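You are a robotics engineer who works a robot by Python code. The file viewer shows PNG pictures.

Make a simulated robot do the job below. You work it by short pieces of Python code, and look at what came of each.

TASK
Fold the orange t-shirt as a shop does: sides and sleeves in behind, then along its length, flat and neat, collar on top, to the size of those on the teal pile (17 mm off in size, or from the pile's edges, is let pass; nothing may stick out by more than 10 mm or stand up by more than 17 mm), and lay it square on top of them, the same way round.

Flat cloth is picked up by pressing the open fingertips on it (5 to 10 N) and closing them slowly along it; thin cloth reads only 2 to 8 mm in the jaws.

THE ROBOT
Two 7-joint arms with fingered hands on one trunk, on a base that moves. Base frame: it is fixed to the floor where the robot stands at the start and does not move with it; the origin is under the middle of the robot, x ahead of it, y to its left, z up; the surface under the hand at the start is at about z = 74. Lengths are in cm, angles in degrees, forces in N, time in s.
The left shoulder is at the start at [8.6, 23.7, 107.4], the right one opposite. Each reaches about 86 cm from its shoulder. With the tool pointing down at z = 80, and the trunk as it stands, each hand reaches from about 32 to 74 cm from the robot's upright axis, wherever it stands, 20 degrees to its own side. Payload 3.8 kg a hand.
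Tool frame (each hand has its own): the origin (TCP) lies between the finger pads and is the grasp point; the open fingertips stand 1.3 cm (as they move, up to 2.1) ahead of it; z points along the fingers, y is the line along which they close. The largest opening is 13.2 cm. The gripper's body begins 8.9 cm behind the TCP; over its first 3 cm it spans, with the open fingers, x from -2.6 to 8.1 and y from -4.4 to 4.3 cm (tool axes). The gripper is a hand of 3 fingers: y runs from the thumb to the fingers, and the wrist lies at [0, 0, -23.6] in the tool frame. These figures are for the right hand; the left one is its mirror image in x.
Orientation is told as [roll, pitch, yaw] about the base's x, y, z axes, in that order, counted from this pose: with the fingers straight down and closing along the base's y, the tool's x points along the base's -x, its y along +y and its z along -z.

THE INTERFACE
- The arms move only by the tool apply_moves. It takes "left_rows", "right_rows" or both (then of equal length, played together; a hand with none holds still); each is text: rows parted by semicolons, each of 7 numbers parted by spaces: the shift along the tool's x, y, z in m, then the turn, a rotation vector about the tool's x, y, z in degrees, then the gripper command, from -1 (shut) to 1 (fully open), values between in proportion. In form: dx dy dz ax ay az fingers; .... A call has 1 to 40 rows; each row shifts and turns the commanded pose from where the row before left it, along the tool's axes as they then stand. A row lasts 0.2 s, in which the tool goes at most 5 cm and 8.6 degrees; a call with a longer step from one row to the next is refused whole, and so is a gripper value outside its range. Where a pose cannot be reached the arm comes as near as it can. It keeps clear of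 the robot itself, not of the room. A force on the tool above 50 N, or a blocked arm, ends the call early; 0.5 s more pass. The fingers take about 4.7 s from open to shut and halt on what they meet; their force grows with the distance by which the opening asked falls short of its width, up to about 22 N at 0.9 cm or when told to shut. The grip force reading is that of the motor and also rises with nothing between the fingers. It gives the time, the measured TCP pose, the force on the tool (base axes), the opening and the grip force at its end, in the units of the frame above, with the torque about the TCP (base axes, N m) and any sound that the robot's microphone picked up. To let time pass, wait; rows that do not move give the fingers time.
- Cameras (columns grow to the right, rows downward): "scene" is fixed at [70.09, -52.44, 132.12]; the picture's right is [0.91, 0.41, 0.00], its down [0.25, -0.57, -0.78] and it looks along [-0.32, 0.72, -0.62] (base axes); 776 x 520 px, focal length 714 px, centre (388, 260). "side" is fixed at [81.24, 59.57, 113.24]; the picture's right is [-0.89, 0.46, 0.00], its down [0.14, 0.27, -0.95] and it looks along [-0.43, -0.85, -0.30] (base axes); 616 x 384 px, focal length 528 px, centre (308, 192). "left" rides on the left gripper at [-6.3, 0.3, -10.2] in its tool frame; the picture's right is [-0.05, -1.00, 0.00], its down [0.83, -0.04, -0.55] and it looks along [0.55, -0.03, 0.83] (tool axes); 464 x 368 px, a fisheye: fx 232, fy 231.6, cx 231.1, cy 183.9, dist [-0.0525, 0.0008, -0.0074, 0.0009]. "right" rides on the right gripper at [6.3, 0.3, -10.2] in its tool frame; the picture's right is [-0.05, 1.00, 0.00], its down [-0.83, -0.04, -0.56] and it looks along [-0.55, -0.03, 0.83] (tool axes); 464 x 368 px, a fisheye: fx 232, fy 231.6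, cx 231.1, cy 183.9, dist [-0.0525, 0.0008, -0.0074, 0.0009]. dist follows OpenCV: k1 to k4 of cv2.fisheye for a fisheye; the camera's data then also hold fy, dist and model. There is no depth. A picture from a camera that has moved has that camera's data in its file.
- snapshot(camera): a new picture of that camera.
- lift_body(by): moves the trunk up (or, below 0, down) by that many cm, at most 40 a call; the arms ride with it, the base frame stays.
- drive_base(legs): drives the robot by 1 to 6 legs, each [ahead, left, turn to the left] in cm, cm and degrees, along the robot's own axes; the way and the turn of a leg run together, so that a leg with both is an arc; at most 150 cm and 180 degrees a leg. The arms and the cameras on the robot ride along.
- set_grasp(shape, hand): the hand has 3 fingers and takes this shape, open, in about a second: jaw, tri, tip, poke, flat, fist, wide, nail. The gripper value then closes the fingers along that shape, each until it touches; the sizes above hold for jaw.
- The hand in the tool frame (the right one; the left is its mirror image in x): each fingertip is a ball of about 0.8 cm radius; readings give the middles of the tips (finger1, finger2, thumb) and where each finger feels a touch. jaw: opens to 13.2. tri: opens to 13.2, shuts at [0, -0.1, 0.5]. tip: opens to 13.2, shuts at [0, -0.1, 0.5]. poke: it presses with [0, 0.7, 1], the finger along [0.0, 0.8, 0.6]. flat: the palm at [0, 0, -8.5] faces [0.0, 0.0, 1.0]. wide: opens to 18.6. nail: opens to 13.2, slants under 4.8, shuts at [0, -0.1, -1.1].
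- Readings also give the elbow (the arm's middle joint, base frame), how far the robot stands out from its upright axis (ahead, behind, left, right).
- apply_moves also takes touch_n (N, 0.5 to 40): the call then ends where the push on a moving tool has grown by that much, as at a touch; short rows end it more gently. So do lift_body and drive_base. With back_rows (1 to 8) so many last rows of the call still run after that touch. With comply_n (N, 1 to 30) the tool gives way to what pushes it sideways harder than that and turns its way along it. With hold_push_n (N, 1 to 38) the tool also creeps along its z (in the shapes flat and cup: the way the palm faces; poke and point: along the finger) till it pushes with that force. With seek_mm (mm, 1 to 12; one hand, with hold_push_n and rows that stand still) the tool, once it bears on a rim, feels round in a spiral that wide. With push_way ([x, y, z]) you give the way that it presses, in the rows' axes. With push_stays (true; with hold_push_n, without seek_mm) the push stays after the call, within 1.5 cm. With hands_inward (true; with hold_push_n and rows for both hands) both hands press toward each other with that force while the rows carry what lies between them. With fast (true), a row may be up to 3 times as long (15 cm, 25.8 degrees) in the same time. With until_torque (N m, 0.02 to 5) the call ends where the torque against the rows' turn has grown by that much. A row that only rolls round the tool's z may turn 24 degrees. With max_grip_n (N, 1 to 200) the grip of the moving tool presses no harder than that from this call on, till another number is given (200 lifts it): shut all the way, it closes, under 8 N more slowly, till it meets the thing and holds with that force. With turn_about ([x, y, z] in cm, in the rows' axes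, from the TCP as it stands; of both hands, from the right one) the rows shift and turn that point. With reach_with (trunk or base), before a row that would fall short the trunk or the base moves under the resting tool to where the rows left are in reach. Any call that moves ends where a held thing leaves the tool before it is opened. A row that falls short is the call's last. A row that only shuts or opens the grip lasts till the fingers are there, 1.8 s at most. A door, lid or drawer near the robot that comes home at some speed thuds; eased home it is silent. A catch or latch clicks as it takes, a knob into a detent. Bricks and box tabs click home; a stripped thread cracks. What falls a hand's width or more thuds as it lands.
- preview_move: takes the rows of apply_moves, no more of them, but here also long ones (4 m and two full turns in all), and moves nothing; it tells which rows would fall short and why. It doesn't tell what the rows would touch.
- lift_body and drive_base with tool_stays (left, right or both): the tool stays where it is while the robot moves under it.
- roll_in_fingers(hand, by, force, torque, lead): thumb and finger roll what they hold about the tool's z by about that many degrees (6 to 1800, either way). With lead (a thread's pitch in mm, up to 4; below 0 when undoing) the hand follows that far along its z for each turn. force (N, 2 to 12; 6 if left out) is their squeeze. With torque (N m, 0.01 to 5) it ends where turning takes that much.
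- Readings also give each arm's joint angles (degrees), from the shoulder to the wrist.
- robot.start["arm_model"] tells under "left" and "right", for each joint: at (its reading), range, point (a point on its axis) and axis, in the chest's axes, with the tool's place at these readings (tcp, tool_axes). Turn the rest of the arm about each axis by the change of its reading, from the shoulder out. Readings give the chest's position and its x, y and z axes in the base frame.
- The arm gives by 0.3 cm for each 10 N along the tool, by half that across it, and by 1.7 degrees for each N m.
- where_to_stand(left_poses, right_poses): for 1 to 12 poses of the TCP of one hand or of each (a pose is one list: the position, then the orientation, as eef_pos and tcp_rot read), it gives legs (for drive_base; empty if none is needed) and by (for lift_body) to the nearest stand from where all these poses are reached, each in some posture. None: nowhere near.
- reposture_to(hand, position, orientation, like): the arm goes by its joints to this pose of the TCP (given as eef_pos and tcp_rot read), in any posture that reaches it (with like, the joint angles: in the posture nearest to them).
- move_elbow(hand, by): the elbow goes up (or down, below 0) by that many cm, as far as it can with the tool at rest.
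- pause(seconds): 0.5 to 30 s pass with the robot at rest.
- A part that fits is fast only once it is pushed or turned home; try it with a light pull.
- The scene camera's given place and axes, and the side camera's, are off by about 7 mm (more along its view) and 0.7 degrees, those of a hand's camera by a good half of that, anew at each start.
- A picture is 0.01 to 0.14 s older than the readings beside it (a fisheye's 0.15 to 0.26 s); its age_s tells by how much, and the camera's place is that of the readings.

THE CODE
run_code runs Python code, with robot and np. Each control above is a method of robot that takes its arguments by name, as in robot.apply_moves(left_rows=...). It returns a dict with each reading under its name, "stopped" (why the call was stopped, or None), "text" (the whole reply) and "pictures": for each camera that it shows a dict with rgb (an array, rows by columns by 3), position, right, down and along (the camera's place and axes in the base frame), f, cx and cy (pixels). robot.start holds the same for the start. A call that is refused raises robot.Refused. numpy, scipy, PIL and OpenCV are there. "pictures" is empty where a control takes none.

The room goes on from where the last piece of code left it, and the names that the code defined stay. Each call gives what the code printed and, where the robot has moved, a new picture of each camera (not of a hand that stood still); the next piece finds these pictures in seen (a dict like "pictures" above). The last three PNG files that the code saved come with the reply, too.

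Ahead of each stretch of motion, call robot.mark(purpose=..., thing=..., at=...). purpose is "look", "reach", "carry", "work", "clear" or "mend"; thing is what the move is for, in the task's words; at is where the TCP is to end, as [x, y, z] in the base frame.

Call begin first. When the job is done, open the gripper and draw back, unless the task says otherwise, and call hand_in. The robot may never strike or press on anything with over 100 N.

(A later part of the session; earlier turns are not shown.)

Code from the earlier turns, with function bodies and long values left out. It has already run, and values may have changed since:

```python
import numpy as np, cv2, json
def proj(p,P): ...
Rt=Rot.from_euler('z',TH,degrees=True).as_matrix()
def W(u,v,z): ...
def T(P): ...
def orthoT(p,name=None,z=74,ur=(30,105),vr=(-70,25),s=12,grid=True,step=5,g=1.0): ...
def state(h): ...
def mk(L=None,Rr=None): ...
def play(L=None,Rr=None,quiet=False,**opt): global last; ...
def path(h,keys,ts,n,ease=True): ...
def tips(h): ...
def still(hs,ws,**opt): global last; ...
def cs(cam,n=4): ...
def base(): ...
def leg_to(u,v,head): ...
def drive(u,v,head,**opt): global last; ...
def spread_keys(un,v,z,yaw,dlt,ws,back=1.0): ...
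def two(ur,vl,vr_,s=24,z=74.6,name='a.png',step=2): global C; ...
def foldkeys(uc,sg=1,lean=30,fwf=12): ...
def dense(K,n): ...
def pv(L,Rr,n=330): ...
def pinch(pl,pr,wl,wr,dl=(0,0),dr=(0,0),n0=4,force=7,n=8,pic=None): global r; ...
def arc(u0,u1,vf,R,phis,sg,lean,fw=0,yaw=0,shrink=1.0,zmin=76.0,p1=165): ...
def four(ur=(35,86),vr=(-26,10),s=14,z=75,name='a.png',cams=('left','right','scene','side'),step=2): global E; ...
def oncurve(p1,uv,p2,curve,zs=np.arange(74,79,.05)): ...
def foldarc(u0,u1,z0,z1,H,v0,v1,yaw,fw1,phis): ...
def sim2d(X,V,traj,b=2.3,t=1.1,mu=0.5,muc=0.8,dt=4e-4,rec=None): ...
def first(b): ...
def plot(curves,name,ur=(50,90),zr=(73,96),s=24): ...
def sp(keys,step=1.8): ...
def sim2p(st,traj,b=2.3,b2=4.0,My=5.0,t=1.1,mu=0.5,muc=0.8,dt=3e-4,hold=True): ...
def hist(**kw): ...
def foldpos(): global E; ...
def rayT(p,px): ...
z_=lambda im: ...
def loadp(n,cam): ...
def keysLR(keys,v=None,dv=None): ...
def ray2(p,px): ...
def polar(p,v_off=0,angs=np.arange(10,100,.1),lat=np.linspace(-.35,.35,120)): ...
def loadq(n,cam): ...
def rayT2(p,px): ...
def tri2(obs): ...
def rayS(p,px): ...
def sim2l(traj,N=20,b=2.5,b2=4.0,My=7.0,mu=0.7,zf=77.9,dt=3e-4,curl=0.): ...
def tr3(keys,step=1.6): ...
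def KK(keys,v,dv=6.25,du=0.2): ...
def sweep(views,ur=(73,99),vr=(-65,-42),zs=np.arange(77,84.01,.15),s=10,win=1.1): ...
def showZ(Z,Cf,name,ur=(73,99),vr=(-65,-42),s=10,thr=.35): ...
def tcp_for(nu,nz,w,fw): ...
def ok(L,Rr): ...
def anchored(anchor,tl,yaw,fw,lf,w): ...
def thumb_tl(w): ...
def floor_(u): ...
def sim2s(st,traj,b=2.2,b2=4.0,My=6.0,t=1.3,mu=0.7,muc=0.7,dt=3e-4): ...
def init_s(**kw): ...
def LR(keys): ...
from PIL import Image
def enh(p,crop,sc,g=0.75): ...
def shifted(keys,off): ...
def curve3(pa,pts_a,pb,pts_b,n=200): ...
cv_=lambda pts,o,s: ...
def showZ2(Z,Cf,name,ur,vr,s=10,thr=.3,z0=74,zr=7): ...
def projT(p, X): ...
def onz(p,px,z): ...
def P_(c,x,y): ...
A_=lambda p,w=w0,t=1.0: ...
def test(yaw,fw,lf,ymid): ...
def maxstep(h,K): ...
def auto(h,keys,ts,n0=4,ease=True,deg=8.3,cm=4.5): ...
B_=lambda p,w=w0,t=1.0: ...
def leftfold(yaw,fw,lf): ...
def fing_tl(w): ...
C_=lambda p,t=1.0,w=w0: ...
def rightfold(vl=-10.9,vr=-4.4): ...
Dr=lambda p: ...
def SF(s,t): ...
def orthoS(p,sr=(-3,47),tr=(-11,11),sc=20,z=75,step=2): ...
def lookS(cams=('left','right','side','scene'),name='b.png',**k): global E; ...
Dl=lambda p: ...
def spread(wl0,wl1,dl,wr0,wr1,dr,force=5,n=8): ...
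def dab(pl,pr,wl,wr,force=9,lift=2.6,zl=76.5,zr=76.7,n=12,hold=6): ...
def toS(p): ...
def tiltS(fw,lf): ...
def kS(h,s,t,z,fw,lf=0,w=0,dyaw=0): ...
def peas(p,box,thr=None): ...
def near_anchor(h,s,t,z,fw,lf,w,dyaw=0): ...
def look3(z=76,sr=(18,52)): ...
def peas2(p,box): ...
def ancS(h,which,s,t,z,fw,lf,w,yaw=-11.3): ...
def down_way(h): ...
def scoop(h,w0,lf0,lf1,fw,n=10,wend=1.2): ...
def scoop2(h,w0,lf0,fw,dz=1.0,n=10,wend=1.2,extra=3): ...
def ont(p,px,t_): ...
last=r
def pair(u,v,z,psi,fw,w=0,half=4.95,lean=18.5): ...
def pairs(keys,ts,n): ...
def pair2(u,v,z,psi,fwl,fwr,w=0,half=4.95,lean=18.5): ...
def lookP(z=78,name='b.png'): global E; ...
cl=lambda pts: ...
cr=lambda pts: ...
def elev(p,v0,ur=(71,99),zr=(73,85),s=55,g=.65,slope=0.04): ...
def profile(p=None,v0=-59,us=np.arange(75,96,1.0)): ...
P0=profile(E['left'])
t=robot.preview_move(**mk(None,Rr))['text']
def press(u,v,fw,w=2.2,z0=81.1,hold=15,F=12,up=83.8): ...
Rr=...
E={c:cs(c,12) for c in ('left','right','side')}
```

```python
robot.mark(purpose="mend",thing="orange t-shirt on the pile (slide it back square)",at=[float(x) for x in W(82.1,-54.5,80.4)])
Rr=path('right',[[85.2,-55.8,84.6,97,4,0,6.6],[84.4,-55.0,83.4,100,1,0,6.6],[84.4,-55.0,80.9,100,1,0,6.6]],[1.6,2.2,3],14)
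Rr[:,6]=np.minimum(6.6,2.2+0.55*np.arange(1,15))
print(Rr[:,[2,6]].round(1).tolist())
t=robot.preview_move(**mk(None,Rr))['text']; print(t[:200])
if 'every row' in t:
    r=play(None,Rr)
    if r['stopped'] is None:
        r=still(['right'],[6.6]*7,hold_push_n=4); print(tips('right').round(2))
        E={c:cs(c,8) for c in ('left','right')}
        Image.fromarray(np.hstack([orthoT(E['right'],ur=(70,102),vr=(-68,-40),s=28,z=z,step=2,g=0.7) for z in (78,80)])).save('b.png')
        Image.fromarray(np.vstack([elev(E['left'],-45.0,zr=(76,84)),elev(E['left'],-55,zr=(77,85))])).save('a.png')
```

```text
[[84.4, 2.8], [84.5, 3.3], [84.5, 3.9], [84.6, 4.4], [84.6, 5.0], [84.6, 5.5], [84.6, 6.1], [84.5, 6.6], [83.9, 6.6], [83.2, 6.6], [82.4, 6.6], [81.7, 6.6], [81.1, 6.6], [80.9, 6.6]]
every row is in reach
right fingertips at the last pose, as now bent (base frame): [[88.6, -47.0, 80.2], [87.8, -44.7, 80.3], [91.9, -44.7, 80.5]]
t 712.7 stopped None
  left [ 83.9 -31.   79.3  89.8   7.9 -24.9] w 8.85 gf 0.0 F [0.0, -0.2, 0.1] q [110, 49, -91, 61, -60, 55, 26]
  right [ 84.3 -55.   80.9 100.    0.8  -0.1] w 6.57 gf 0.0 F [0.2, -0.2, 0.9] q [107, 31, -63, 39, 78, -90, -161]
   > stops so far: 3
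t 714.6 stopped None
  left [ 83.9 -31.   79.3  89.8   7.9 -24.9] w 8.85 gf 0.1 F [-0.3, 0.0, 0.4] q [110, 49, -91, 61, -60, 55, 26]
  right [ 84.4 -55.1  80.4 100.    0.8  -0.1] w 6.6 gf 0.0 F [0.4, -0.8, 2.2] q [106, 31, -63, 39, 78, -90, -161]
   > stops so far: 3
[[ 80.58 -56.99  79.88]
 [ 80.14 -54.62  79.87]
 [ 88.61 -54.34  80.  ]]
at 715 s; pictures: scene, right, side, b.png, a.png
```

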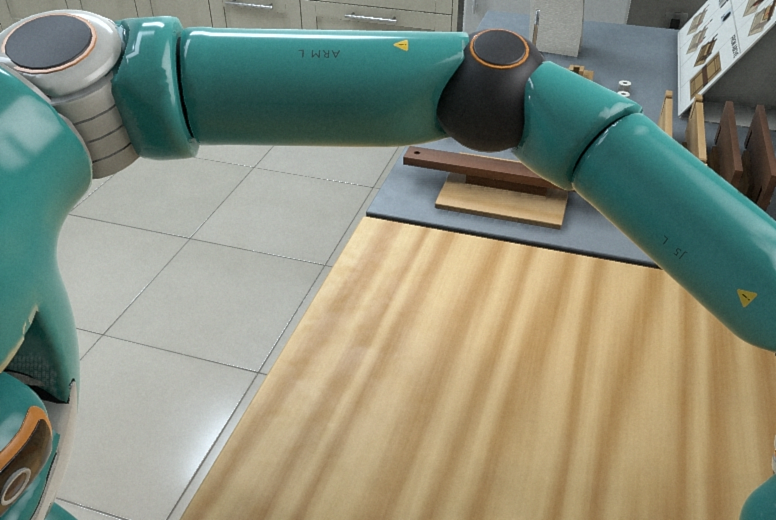

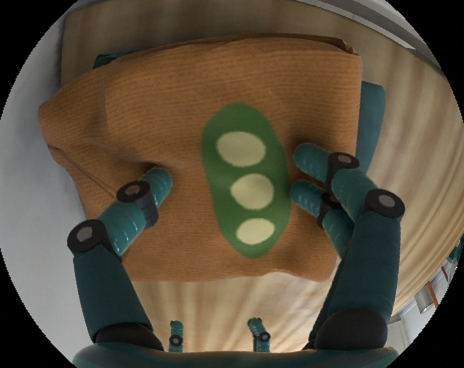

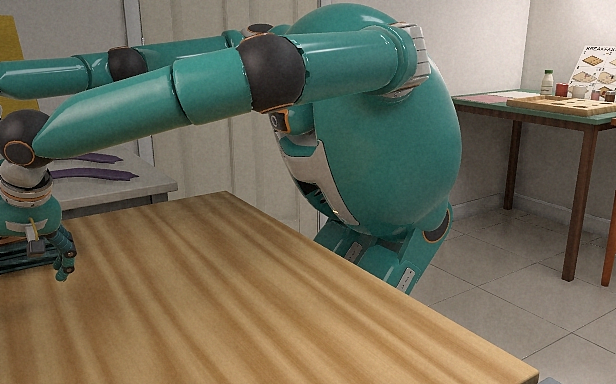

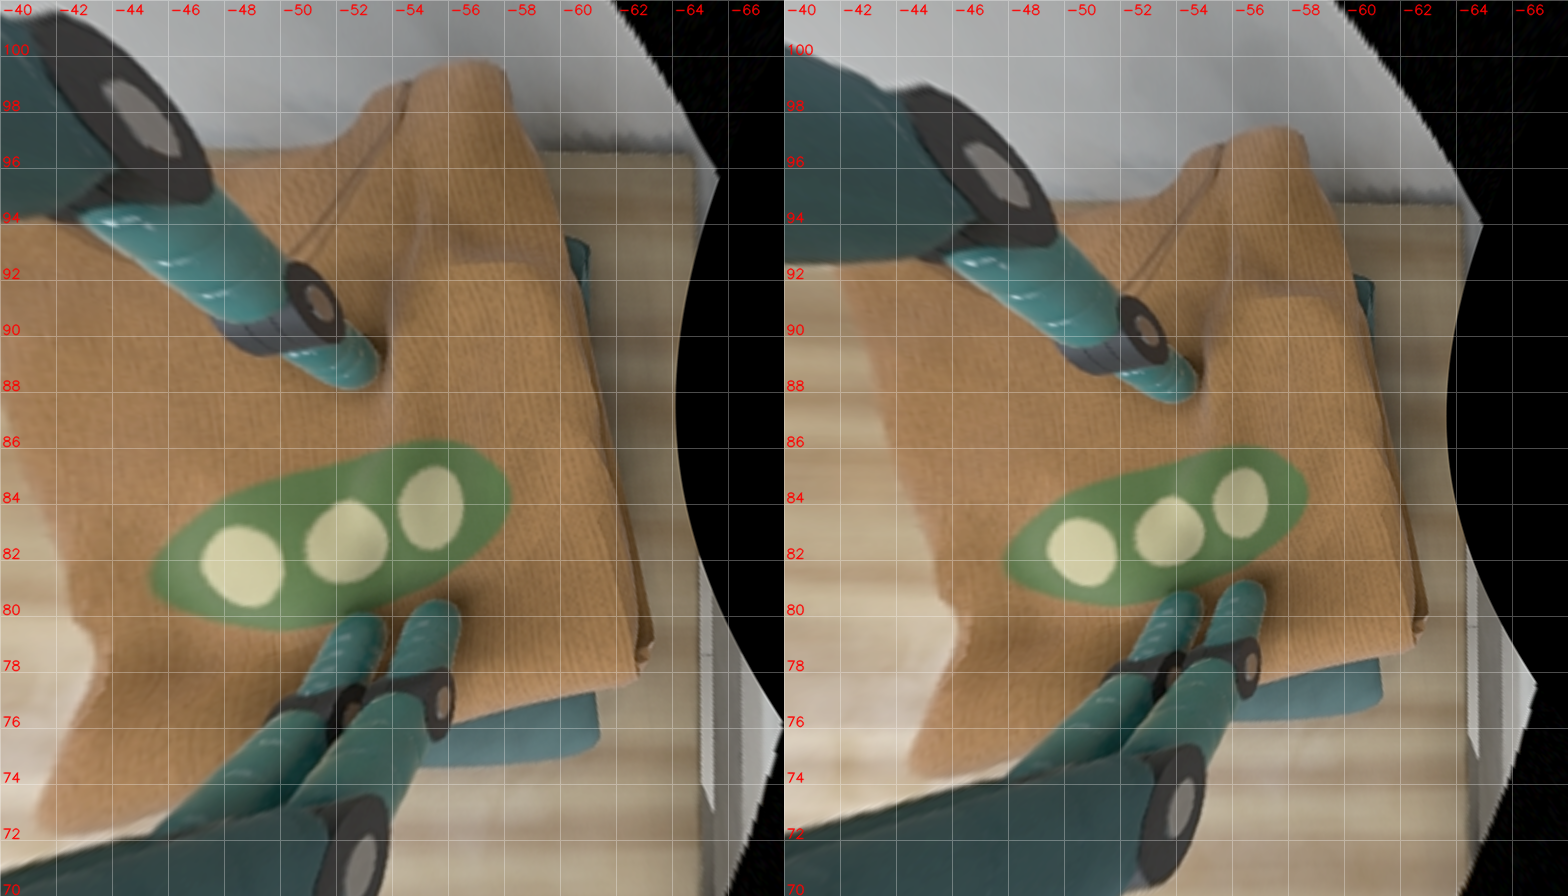

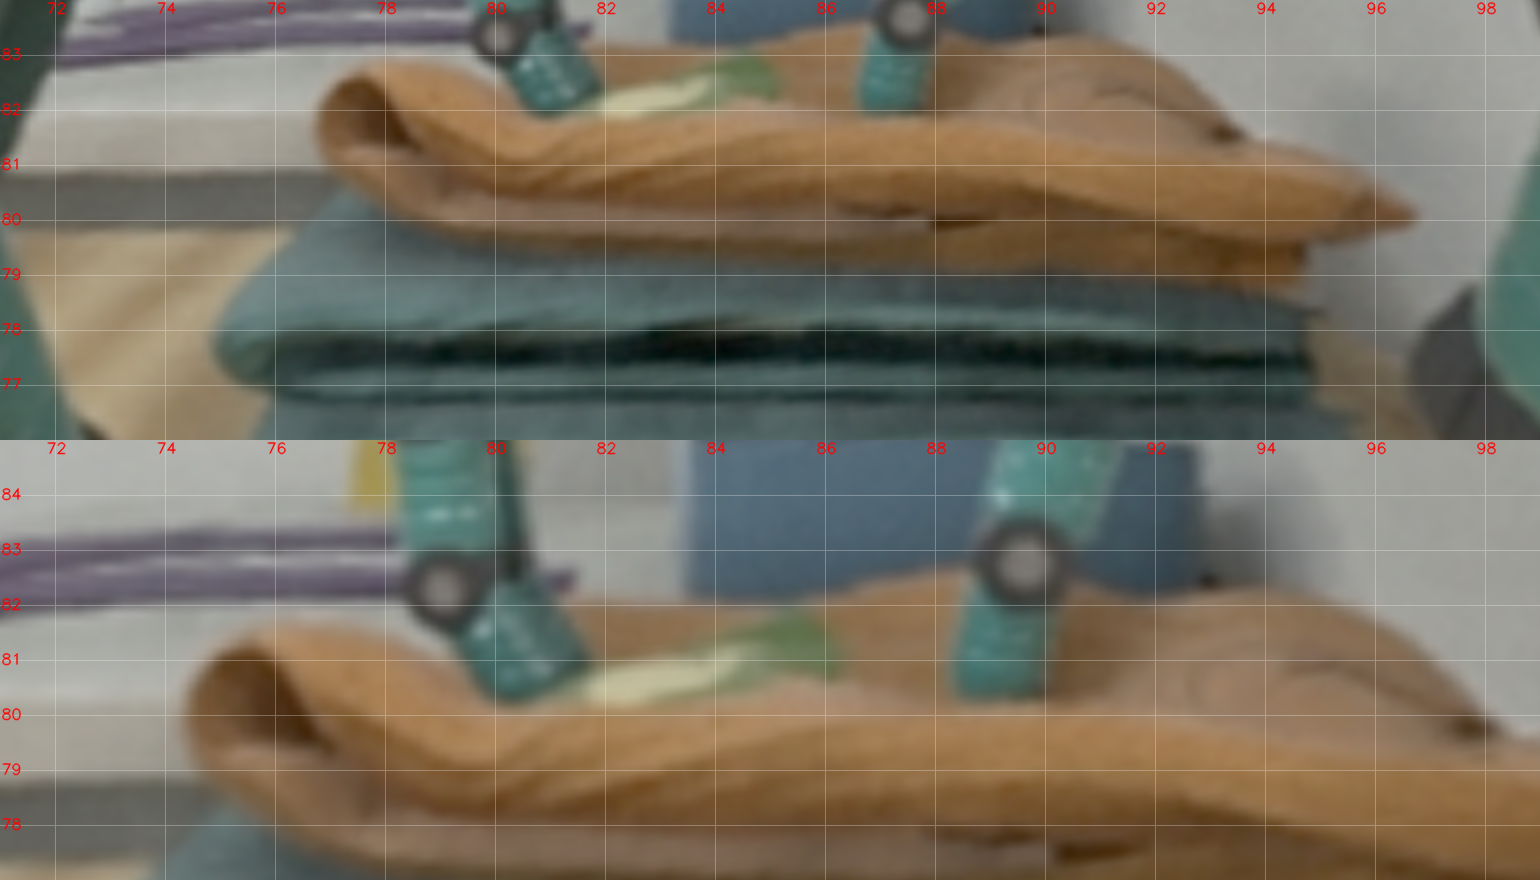

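```python
print(state('right'), state('left'))
print(tips('right'))
lookP(80)
```

```text
[ 84.37 -55.07  80.4  100.     0.82  -0.06   6.6 ] [ 83.91 -31.04  79.32  89.77   7.86 -24.92   9.  ]
[[ 80.58 -56.99  79.88]
 [ 80.14 -54.62  79.87]
 [ 88.61 -54.34  80.  ]]
at 715 s; pictures: a.png, b.png, c.png
```

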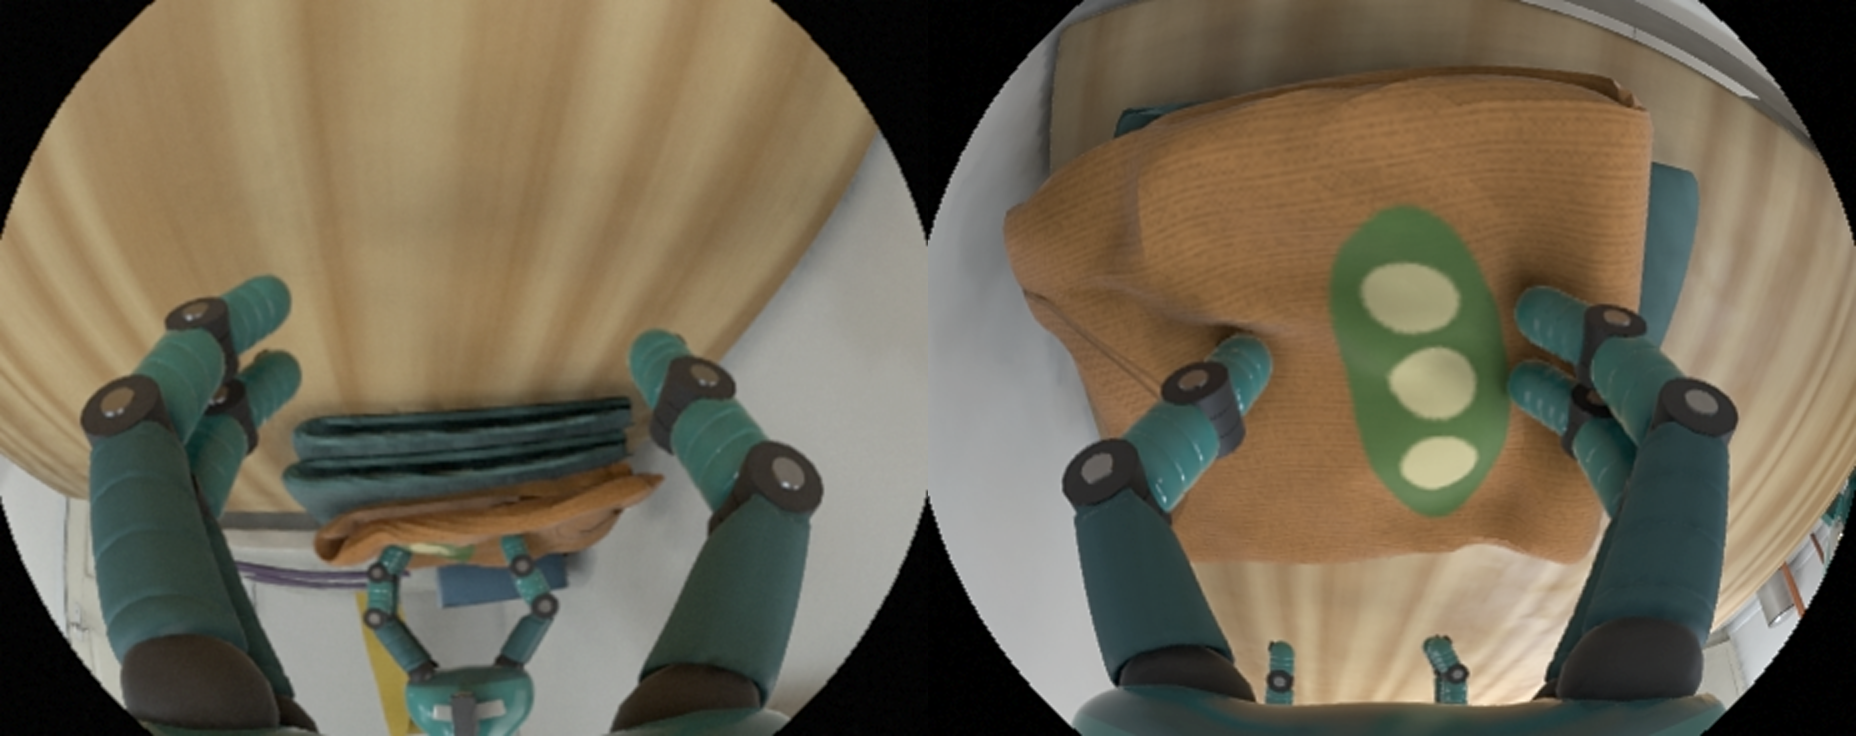

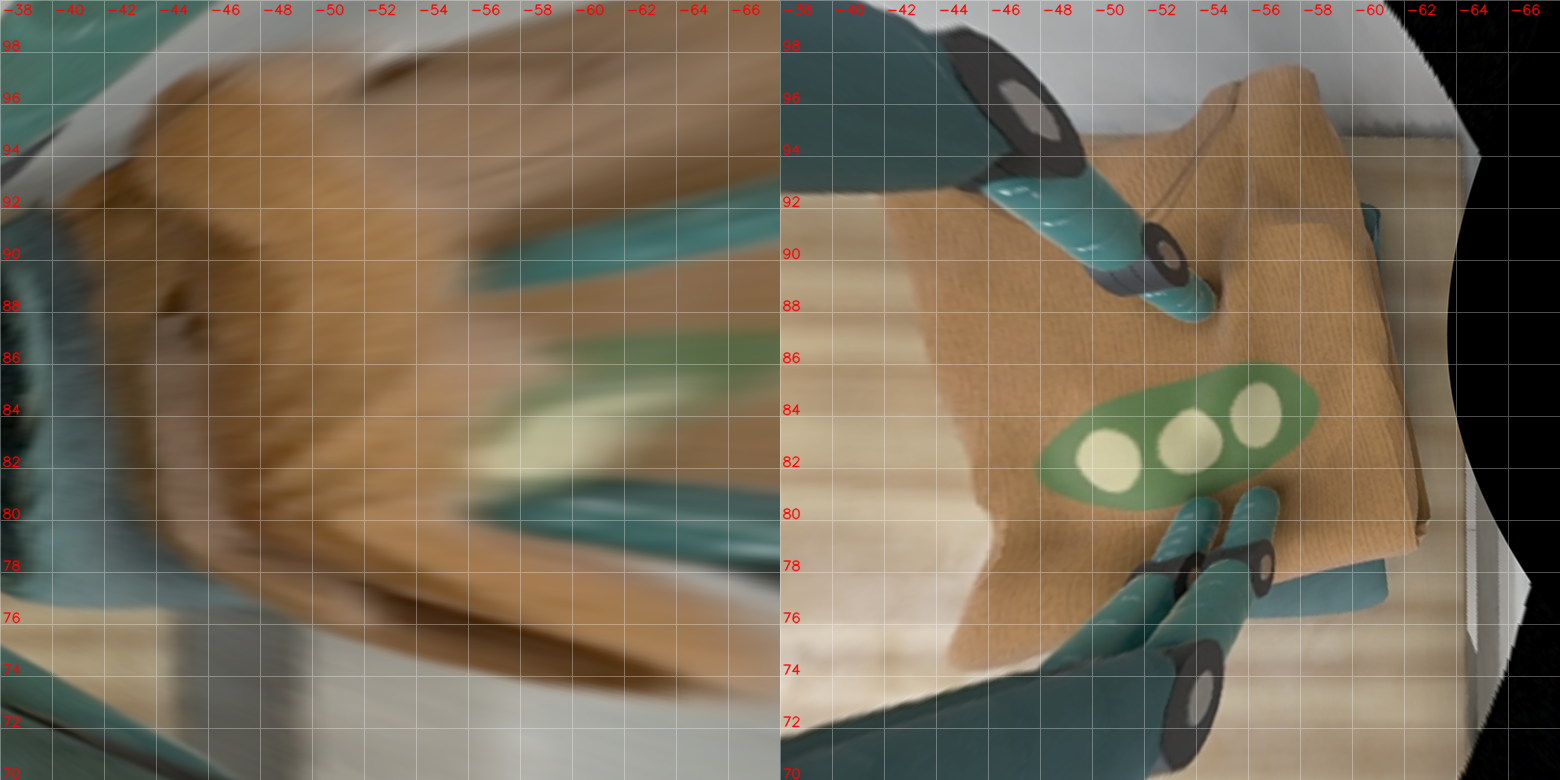

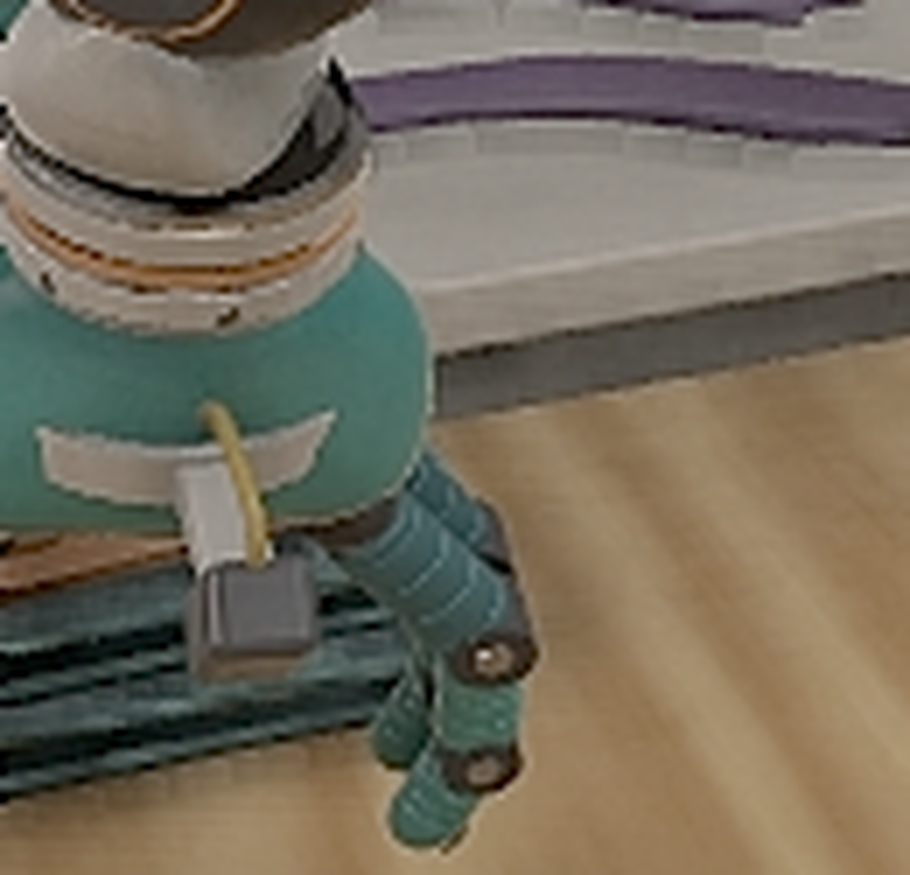

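```python
s=state('right')
robot.mark(purpose='mend',thing='orange t-shirt: slide it back square on the teal pile',at=[float(x) for x in W(82.1,-54.5,80.4)])
K=path('right',[[82.1,-54.5,s[2],89.6,0.8,0,6.6]],[1],9)
print(np.round(K,2)); print(robot.preview_move(**mk(None,K))['text'][:300])
r=play(None,K,hold_push_n=4,push_way=down_way('right'))
print(r['stopped'],state('right'))
lookP(80)
```

```text
[[ 84.27 -55.04  80.4   99.56   0.82  -0.06   6.6 ]
 [ 84.03 -54.98  80.4   98.46   0.82  -0.05   6.6 ]
 [ 83.71 -54.9   80.4   97.     0.82  -0.04   6.6 ]
 [ 83.39 -54.82  80.4   95.53   0.81  -0.03   6.6 ]
 [ 83.07 -54.74  80.4   94.06   0.81  -0.02   6.6 ]
 [ 82.75 -54.66  80.4   92.6    0.81  -0.02   6.6 ]
 [ 82.43 -54.58  80.4   91.13   0.8   -0.01   6.6 ]
 [ 82.2  -54.52  80.4   90.04   0.8   -0.     6.6 ]
 [ 82.1  -54.5   80.4   89.6    0.8    0.     6.6 ]]
every row is in reach
right fingertips at the last pose, as now bent (base frame): [[83.7, -46.6, 79.8], [83.5, -44.2, 79.8], [92.0, -44.6, 80.0]]
t 716.8 stopped None
  left [ 83.9 -31.   79.3  89.8   7.9 -24.9] w 8.85 gf 0.1 F [-0.3, -0.1, 0.1] q [110, 49, -91, 61, -60, 55, 26]
  right [ 82.2 -54.5  80.3  89.6   0.9   0.2] w 6.57 gf 0.1 F [2.7, -0.4, 4.5] q [103, 36, -62, 52, 77, -91, -143]
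   > stops so far: 3
None [ 82.15 -54.52  80.26  89.6    0.9    0.19   6.6 ]
at 717 s; pictures: scene, right, side, a.png, b.png, c.png
```

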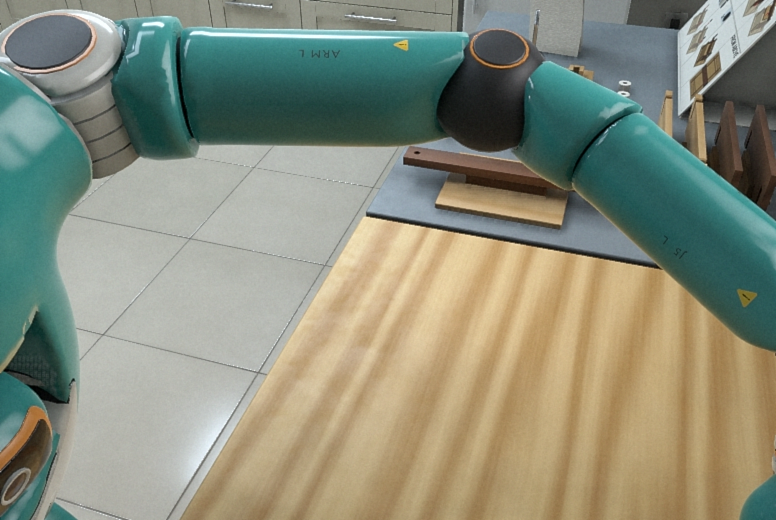

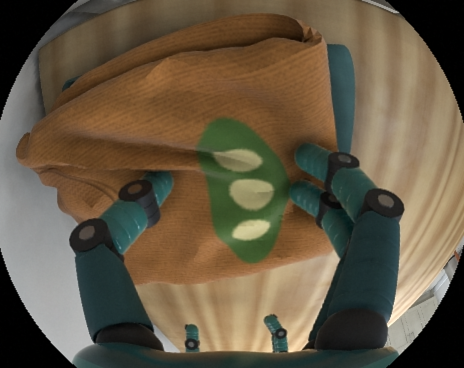

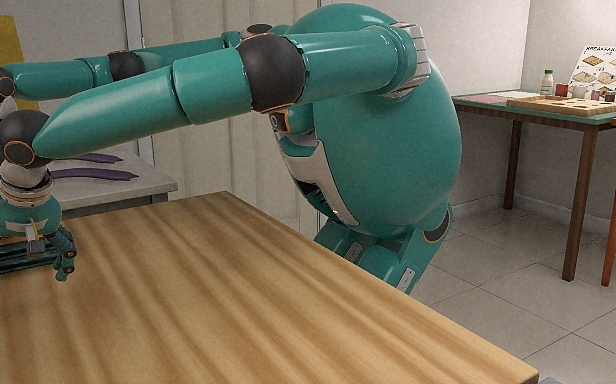

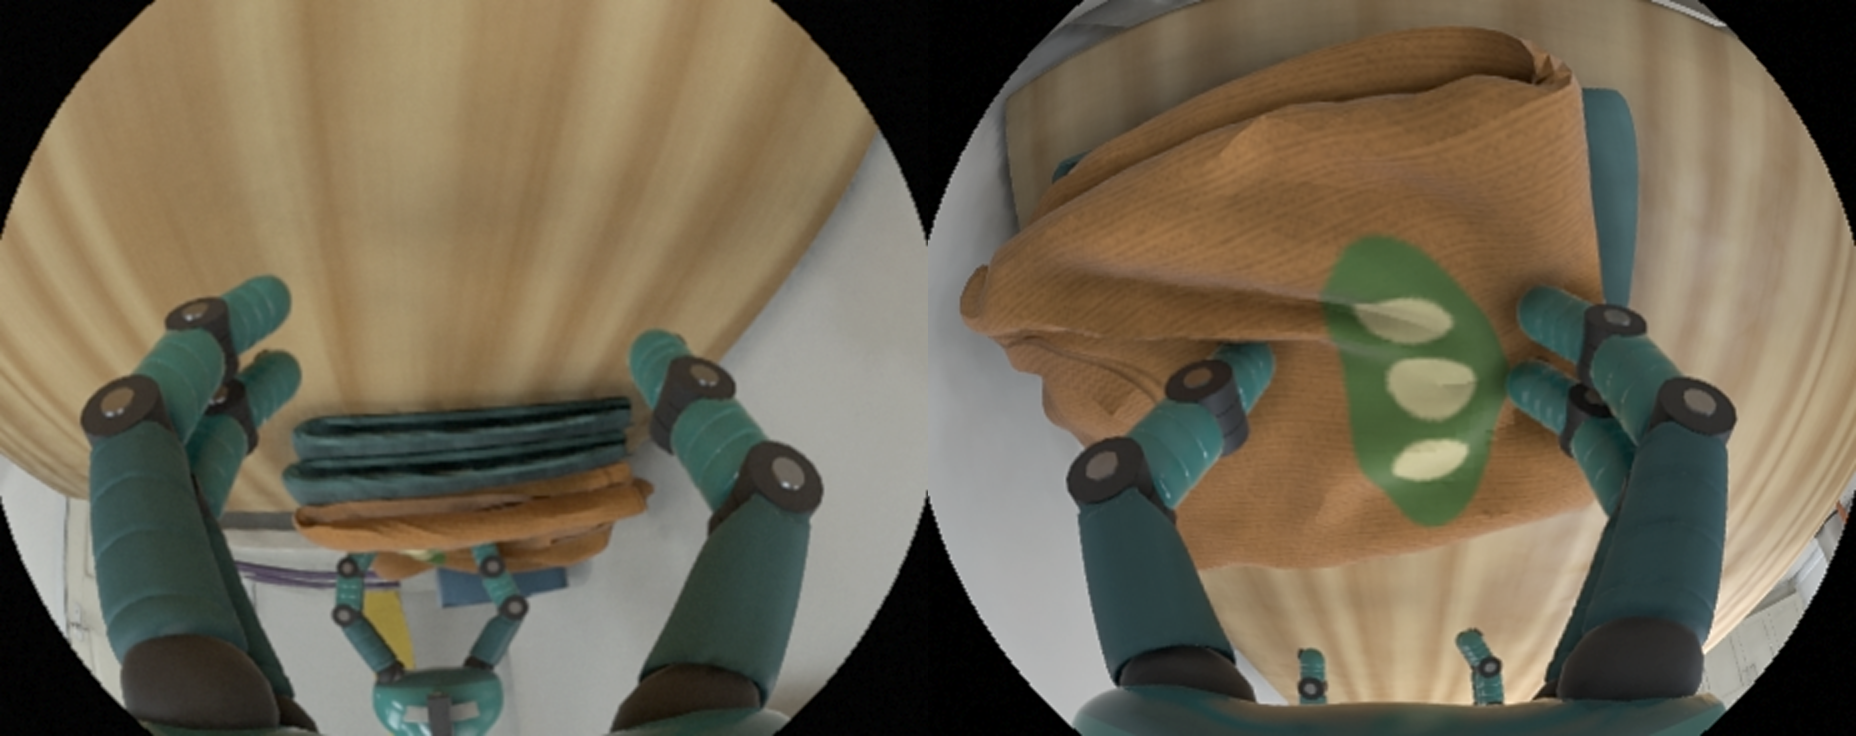

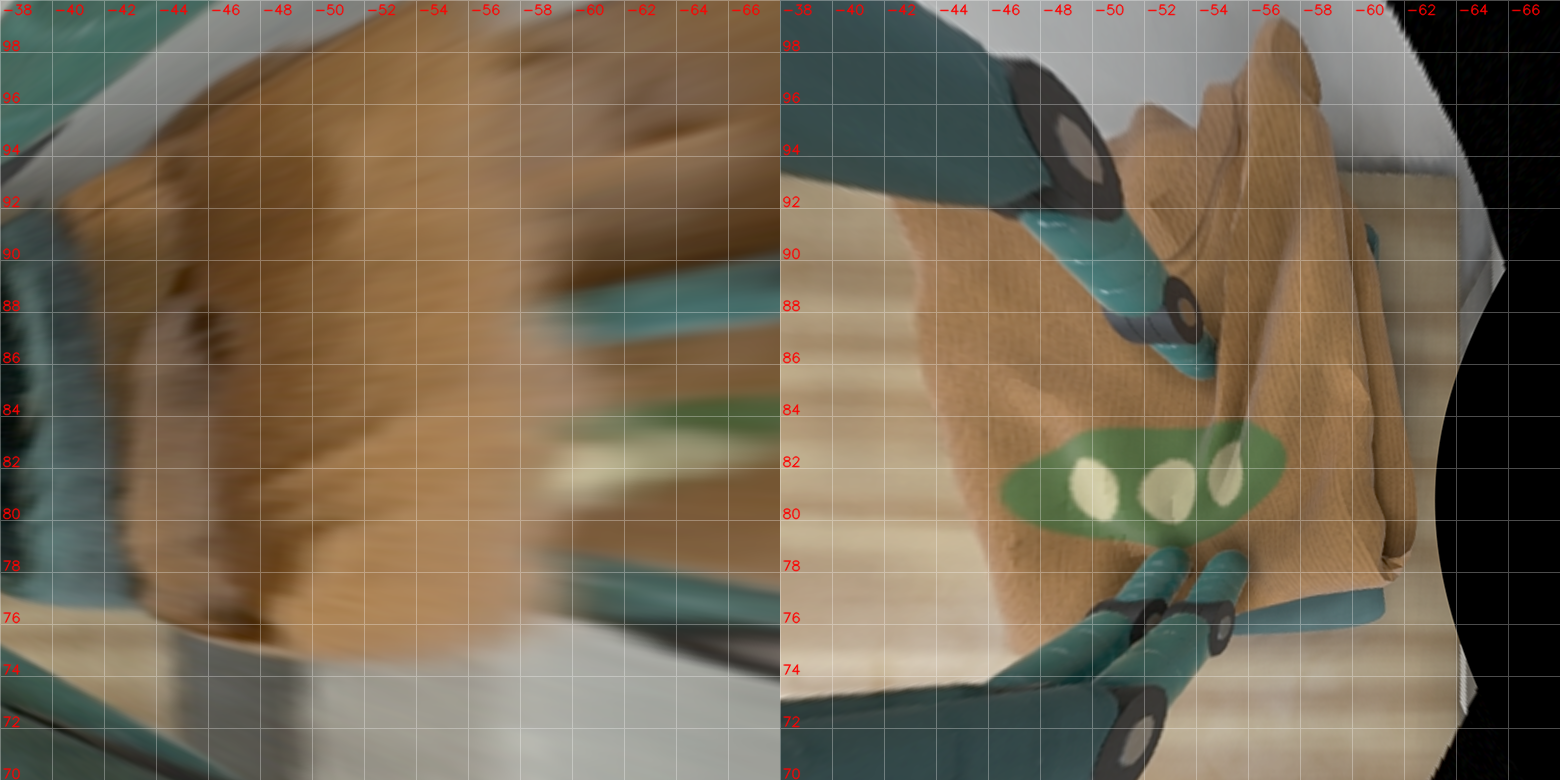

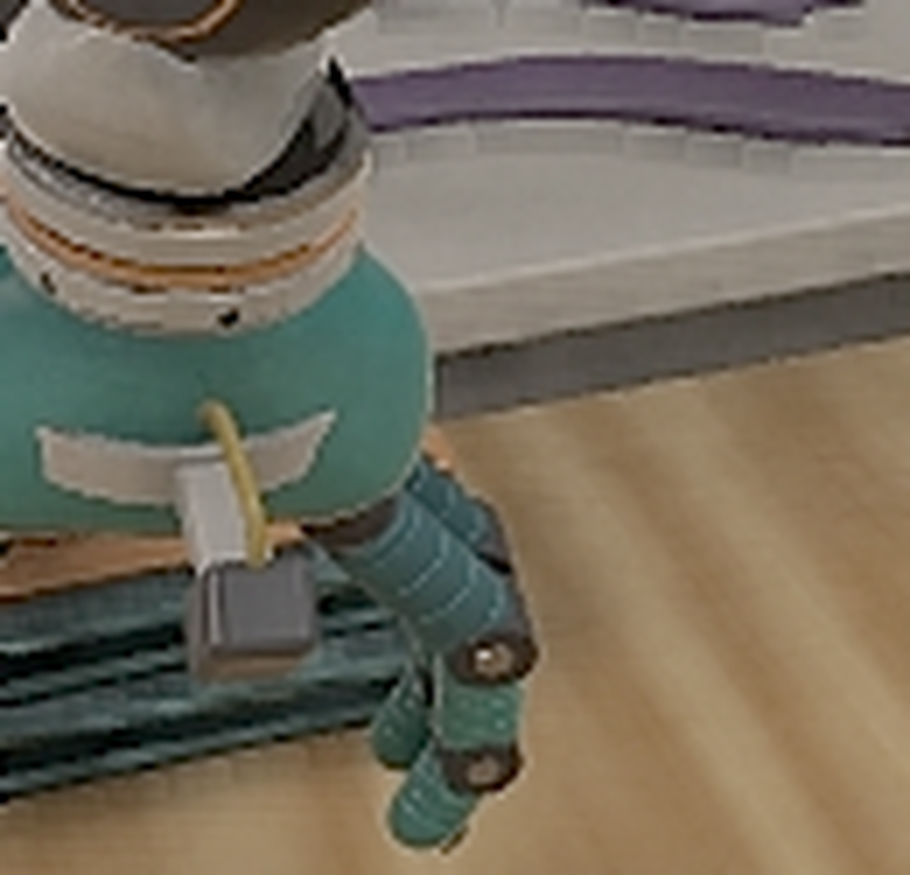

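```python
print(last['text'][:1500])
Image.fromarray(np.vstack([elev(E['left'],-45,zr=(73,86),s=50),elev(E['left'],-59,zr=(73,86),s=50)])).save('a.png')
Image.fromarray(np.array(enh(E['right'],(0,0,400,320),4,g=.8))).save('b.png')
Image.fromarray(np.array(enh(E['left'],(130,180,350,310),7,g=.7))[::-1,::-1].copy()).save('c.png')
```

```text
clock: 716.8
left_eef_pos: [86.85, -21.49, 79.33]
left_tcp_rot: [-8.5, 24.8, 94.3]
left_force: [-0.3, -0.1, 0.1]
left_torque: [0.01, -0.06, 0.04]
left_gripper_width: 8.85
left_grip_force: 0.1
left_shape: jaw
left_fingertips: [[-1.19, 5.17, 0.5], [1.25, 5.21, 0.56], [0.09, -5.45, 0.52]]
left_joint angles: [109.5, 49.3, -91.4, 61.0, -60.2, 54.8, 26.1]
left_elbow: [55.91, -0.81, 108.0]
right_eef_pos: [87.72, -45.02, 80.26]
right_tcp_rot: [-0.9, -0.2, 96.0]
right_force: [2.7, -0.4, 4.5]
right_torque: [0.05, 0.08, 0.05]
right_gripper_width: 6.57
right_grip_force: 0.1
right_shape: jaw
right_fingertips: [[1.23, 4.07, 0.47], [-1.19, 3.97, 0.49], [-0.04, -4.21, 0.5]]
right_joint angles: [103.1, 35.5, -61.7, 51.9, 77.4, -90.9, -143.0]
right_elbow: [63.68, -63.3, 103.59]
right joints allow a turn about the tool's z of: [320.0, -30.0]
trunk travel left (down, up): [-37.6, 10.5]
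robot x, y, heading: [20.57, -39.52, 5.8]
stands out: [75.0, 28.0, 42.0, 36.0]
chest position: [24.57, -38.82, 107.56]
chest axes: [[0.8893, 0.0915, -0.4481], [-0.1023, 0.9948, 0.0], [0.4457, 0.0458, 0.894]]
stops so far: 3
at 717 s; pictures: a.png, b.png, c.png
```

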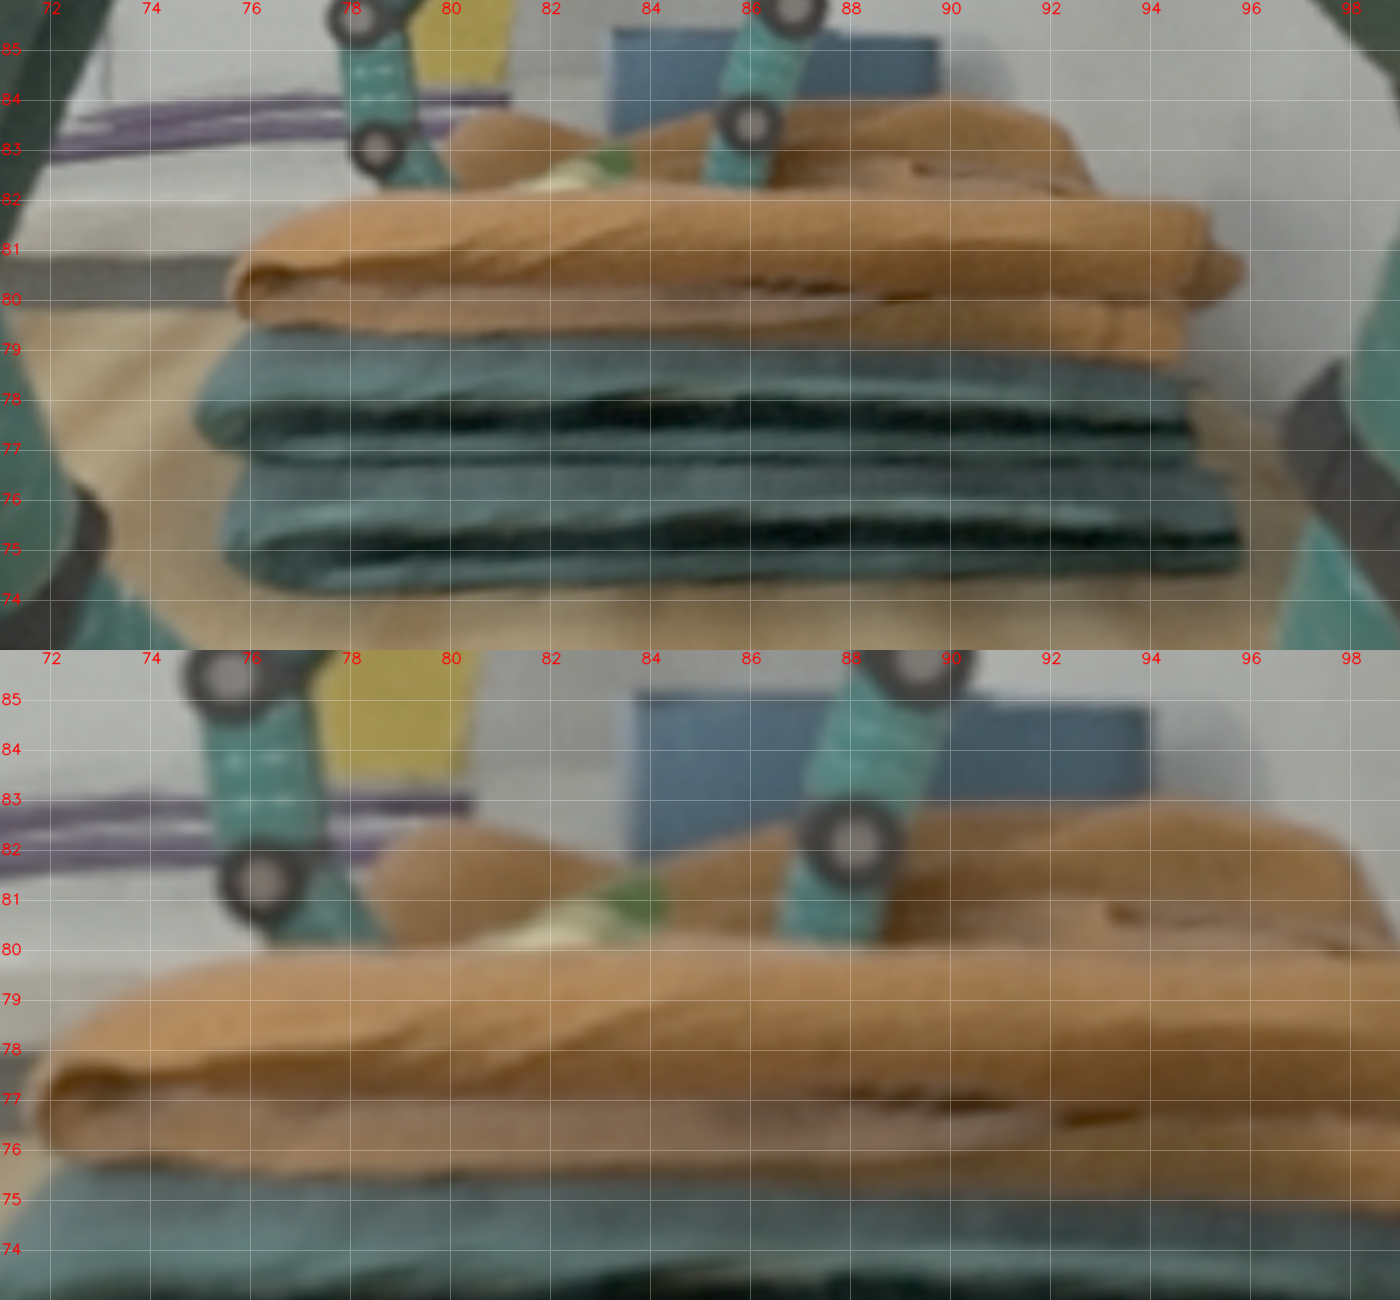

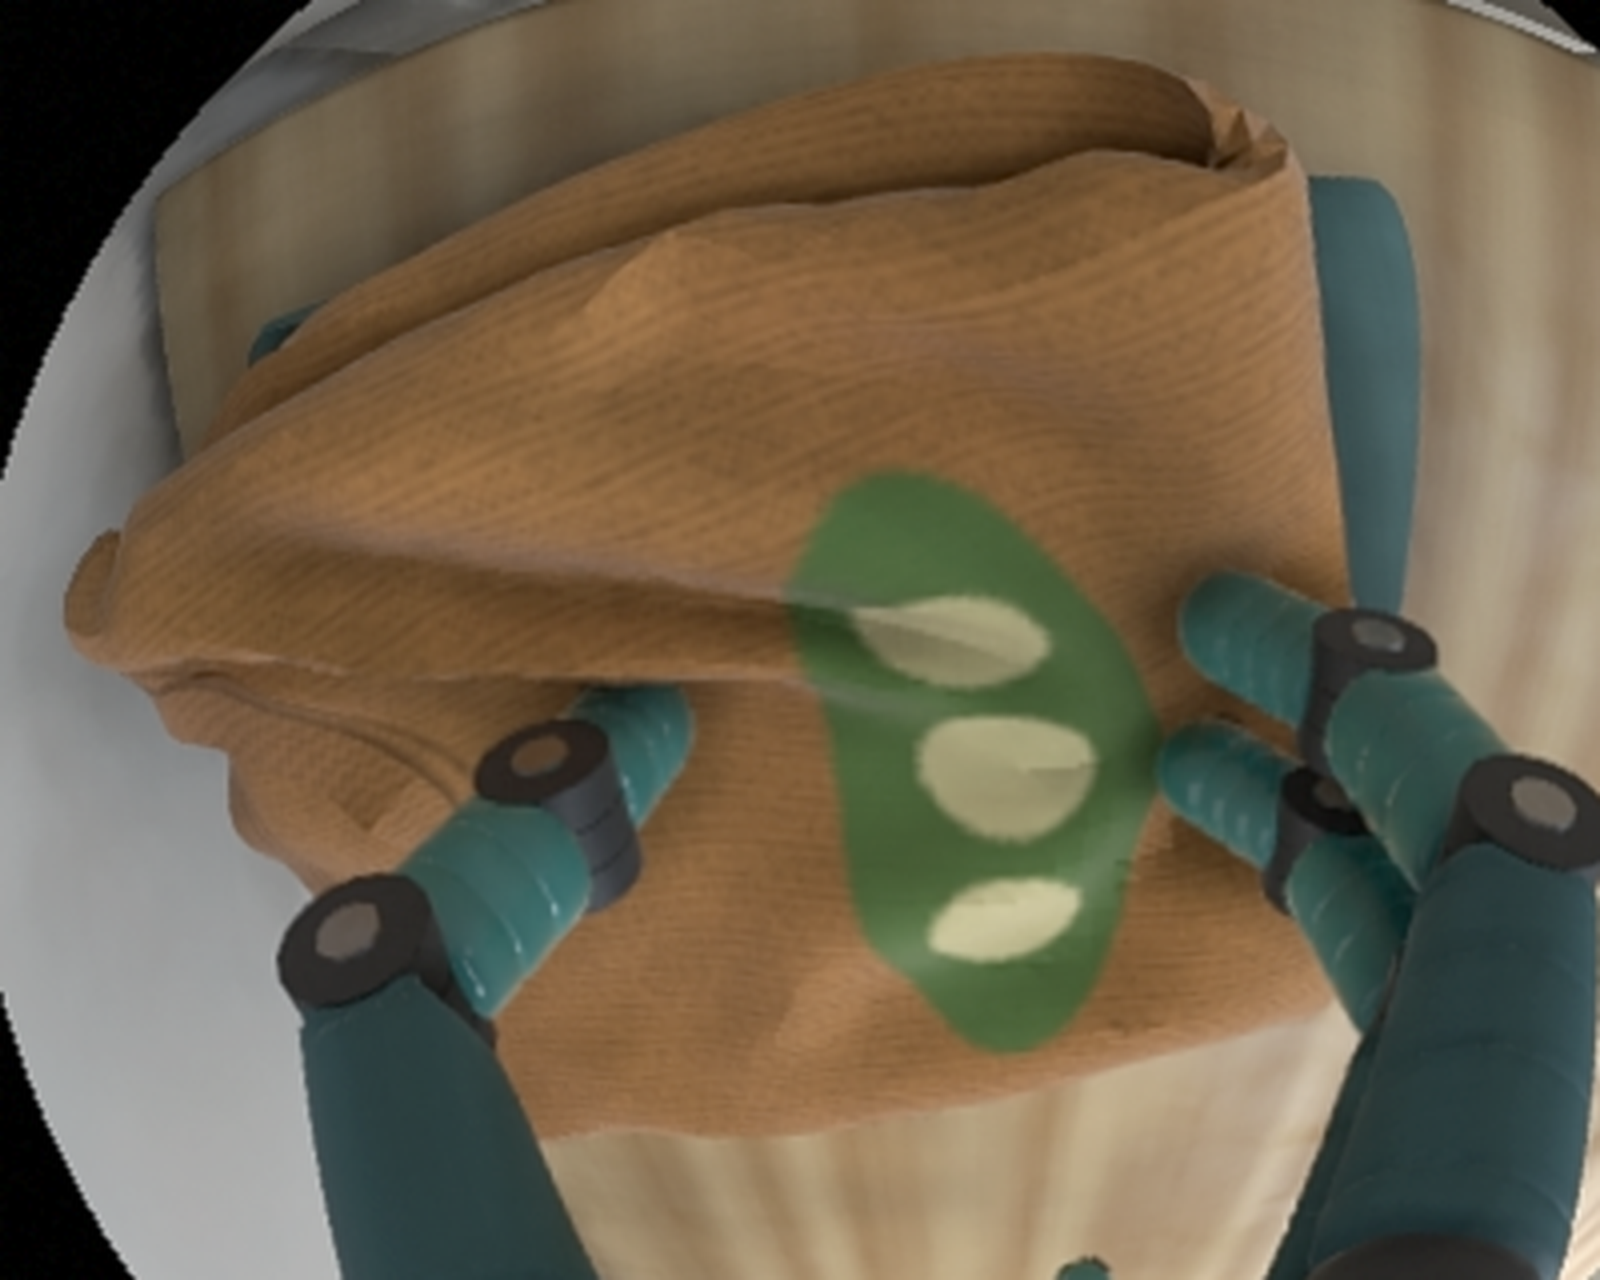

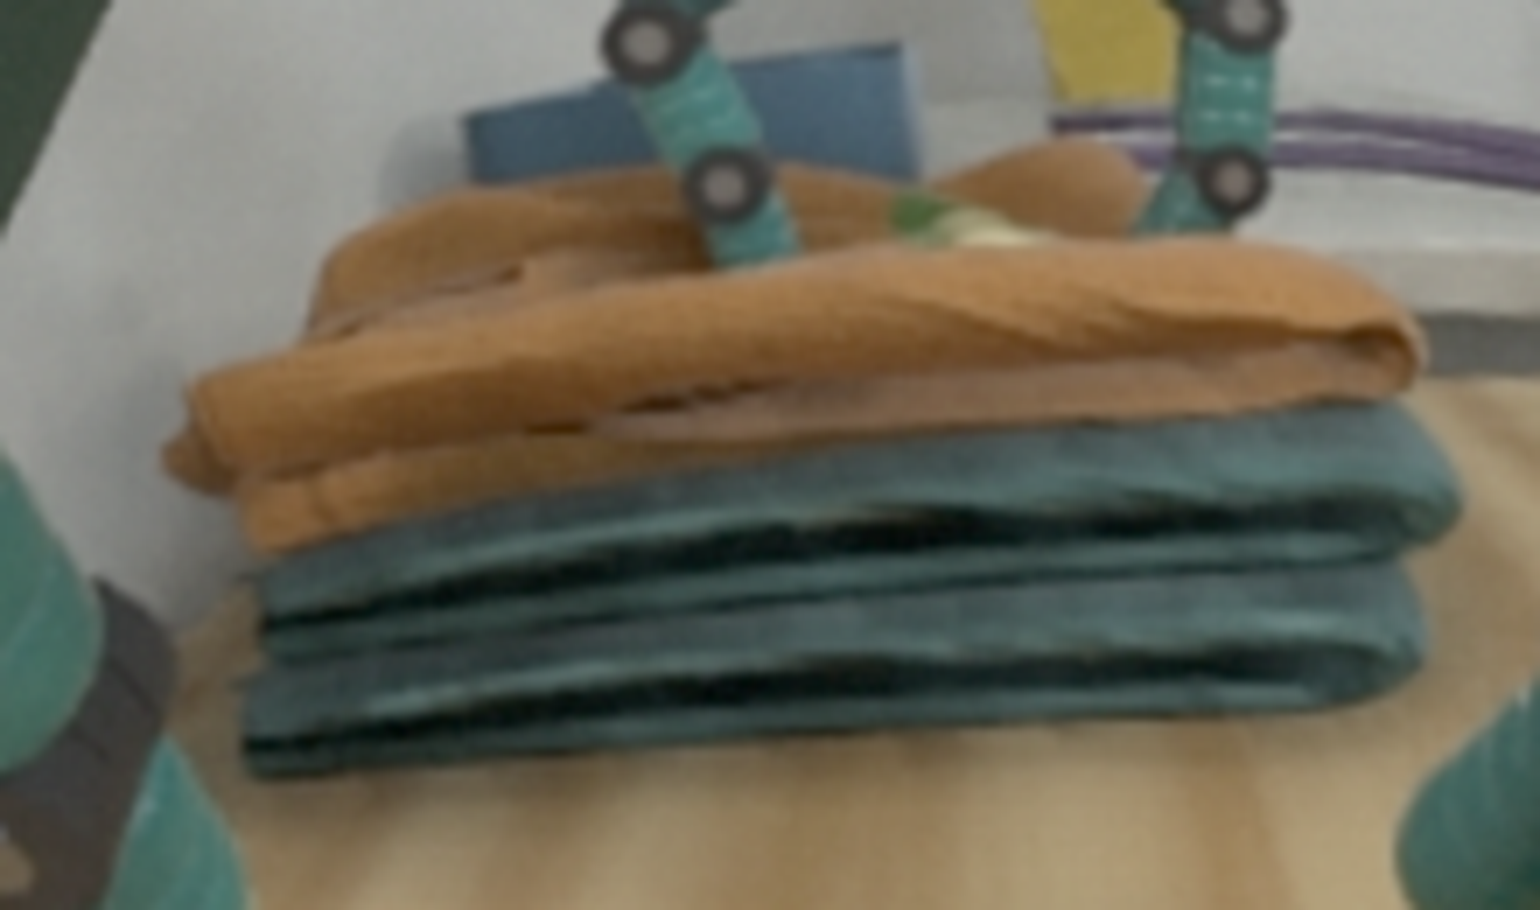

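```python
import os
print(sorted(os.listdir('pics'))[-12:], len(os.listdir('pics')))
print(E['right'].keys(), T(E['right']['position']))
```

```text
['995_side.json', '995_side.png', '996_left.json', '996_left.png', '996_right.json', '996_right.png', '996_scene.json', '996_scene.png', '996_side.json', '996_side.png', '999_left.json', '999_left.png'] 8200
dict_keys(['position', 'right', 'down', 'along', 'f', 'cx', 'cy', 'fy', 'dist', 'model', 'age_s', 'rgb']) [ 81.63 -60.72  90.45]
at 717 s; pictures: none, as the robot has not moved
```

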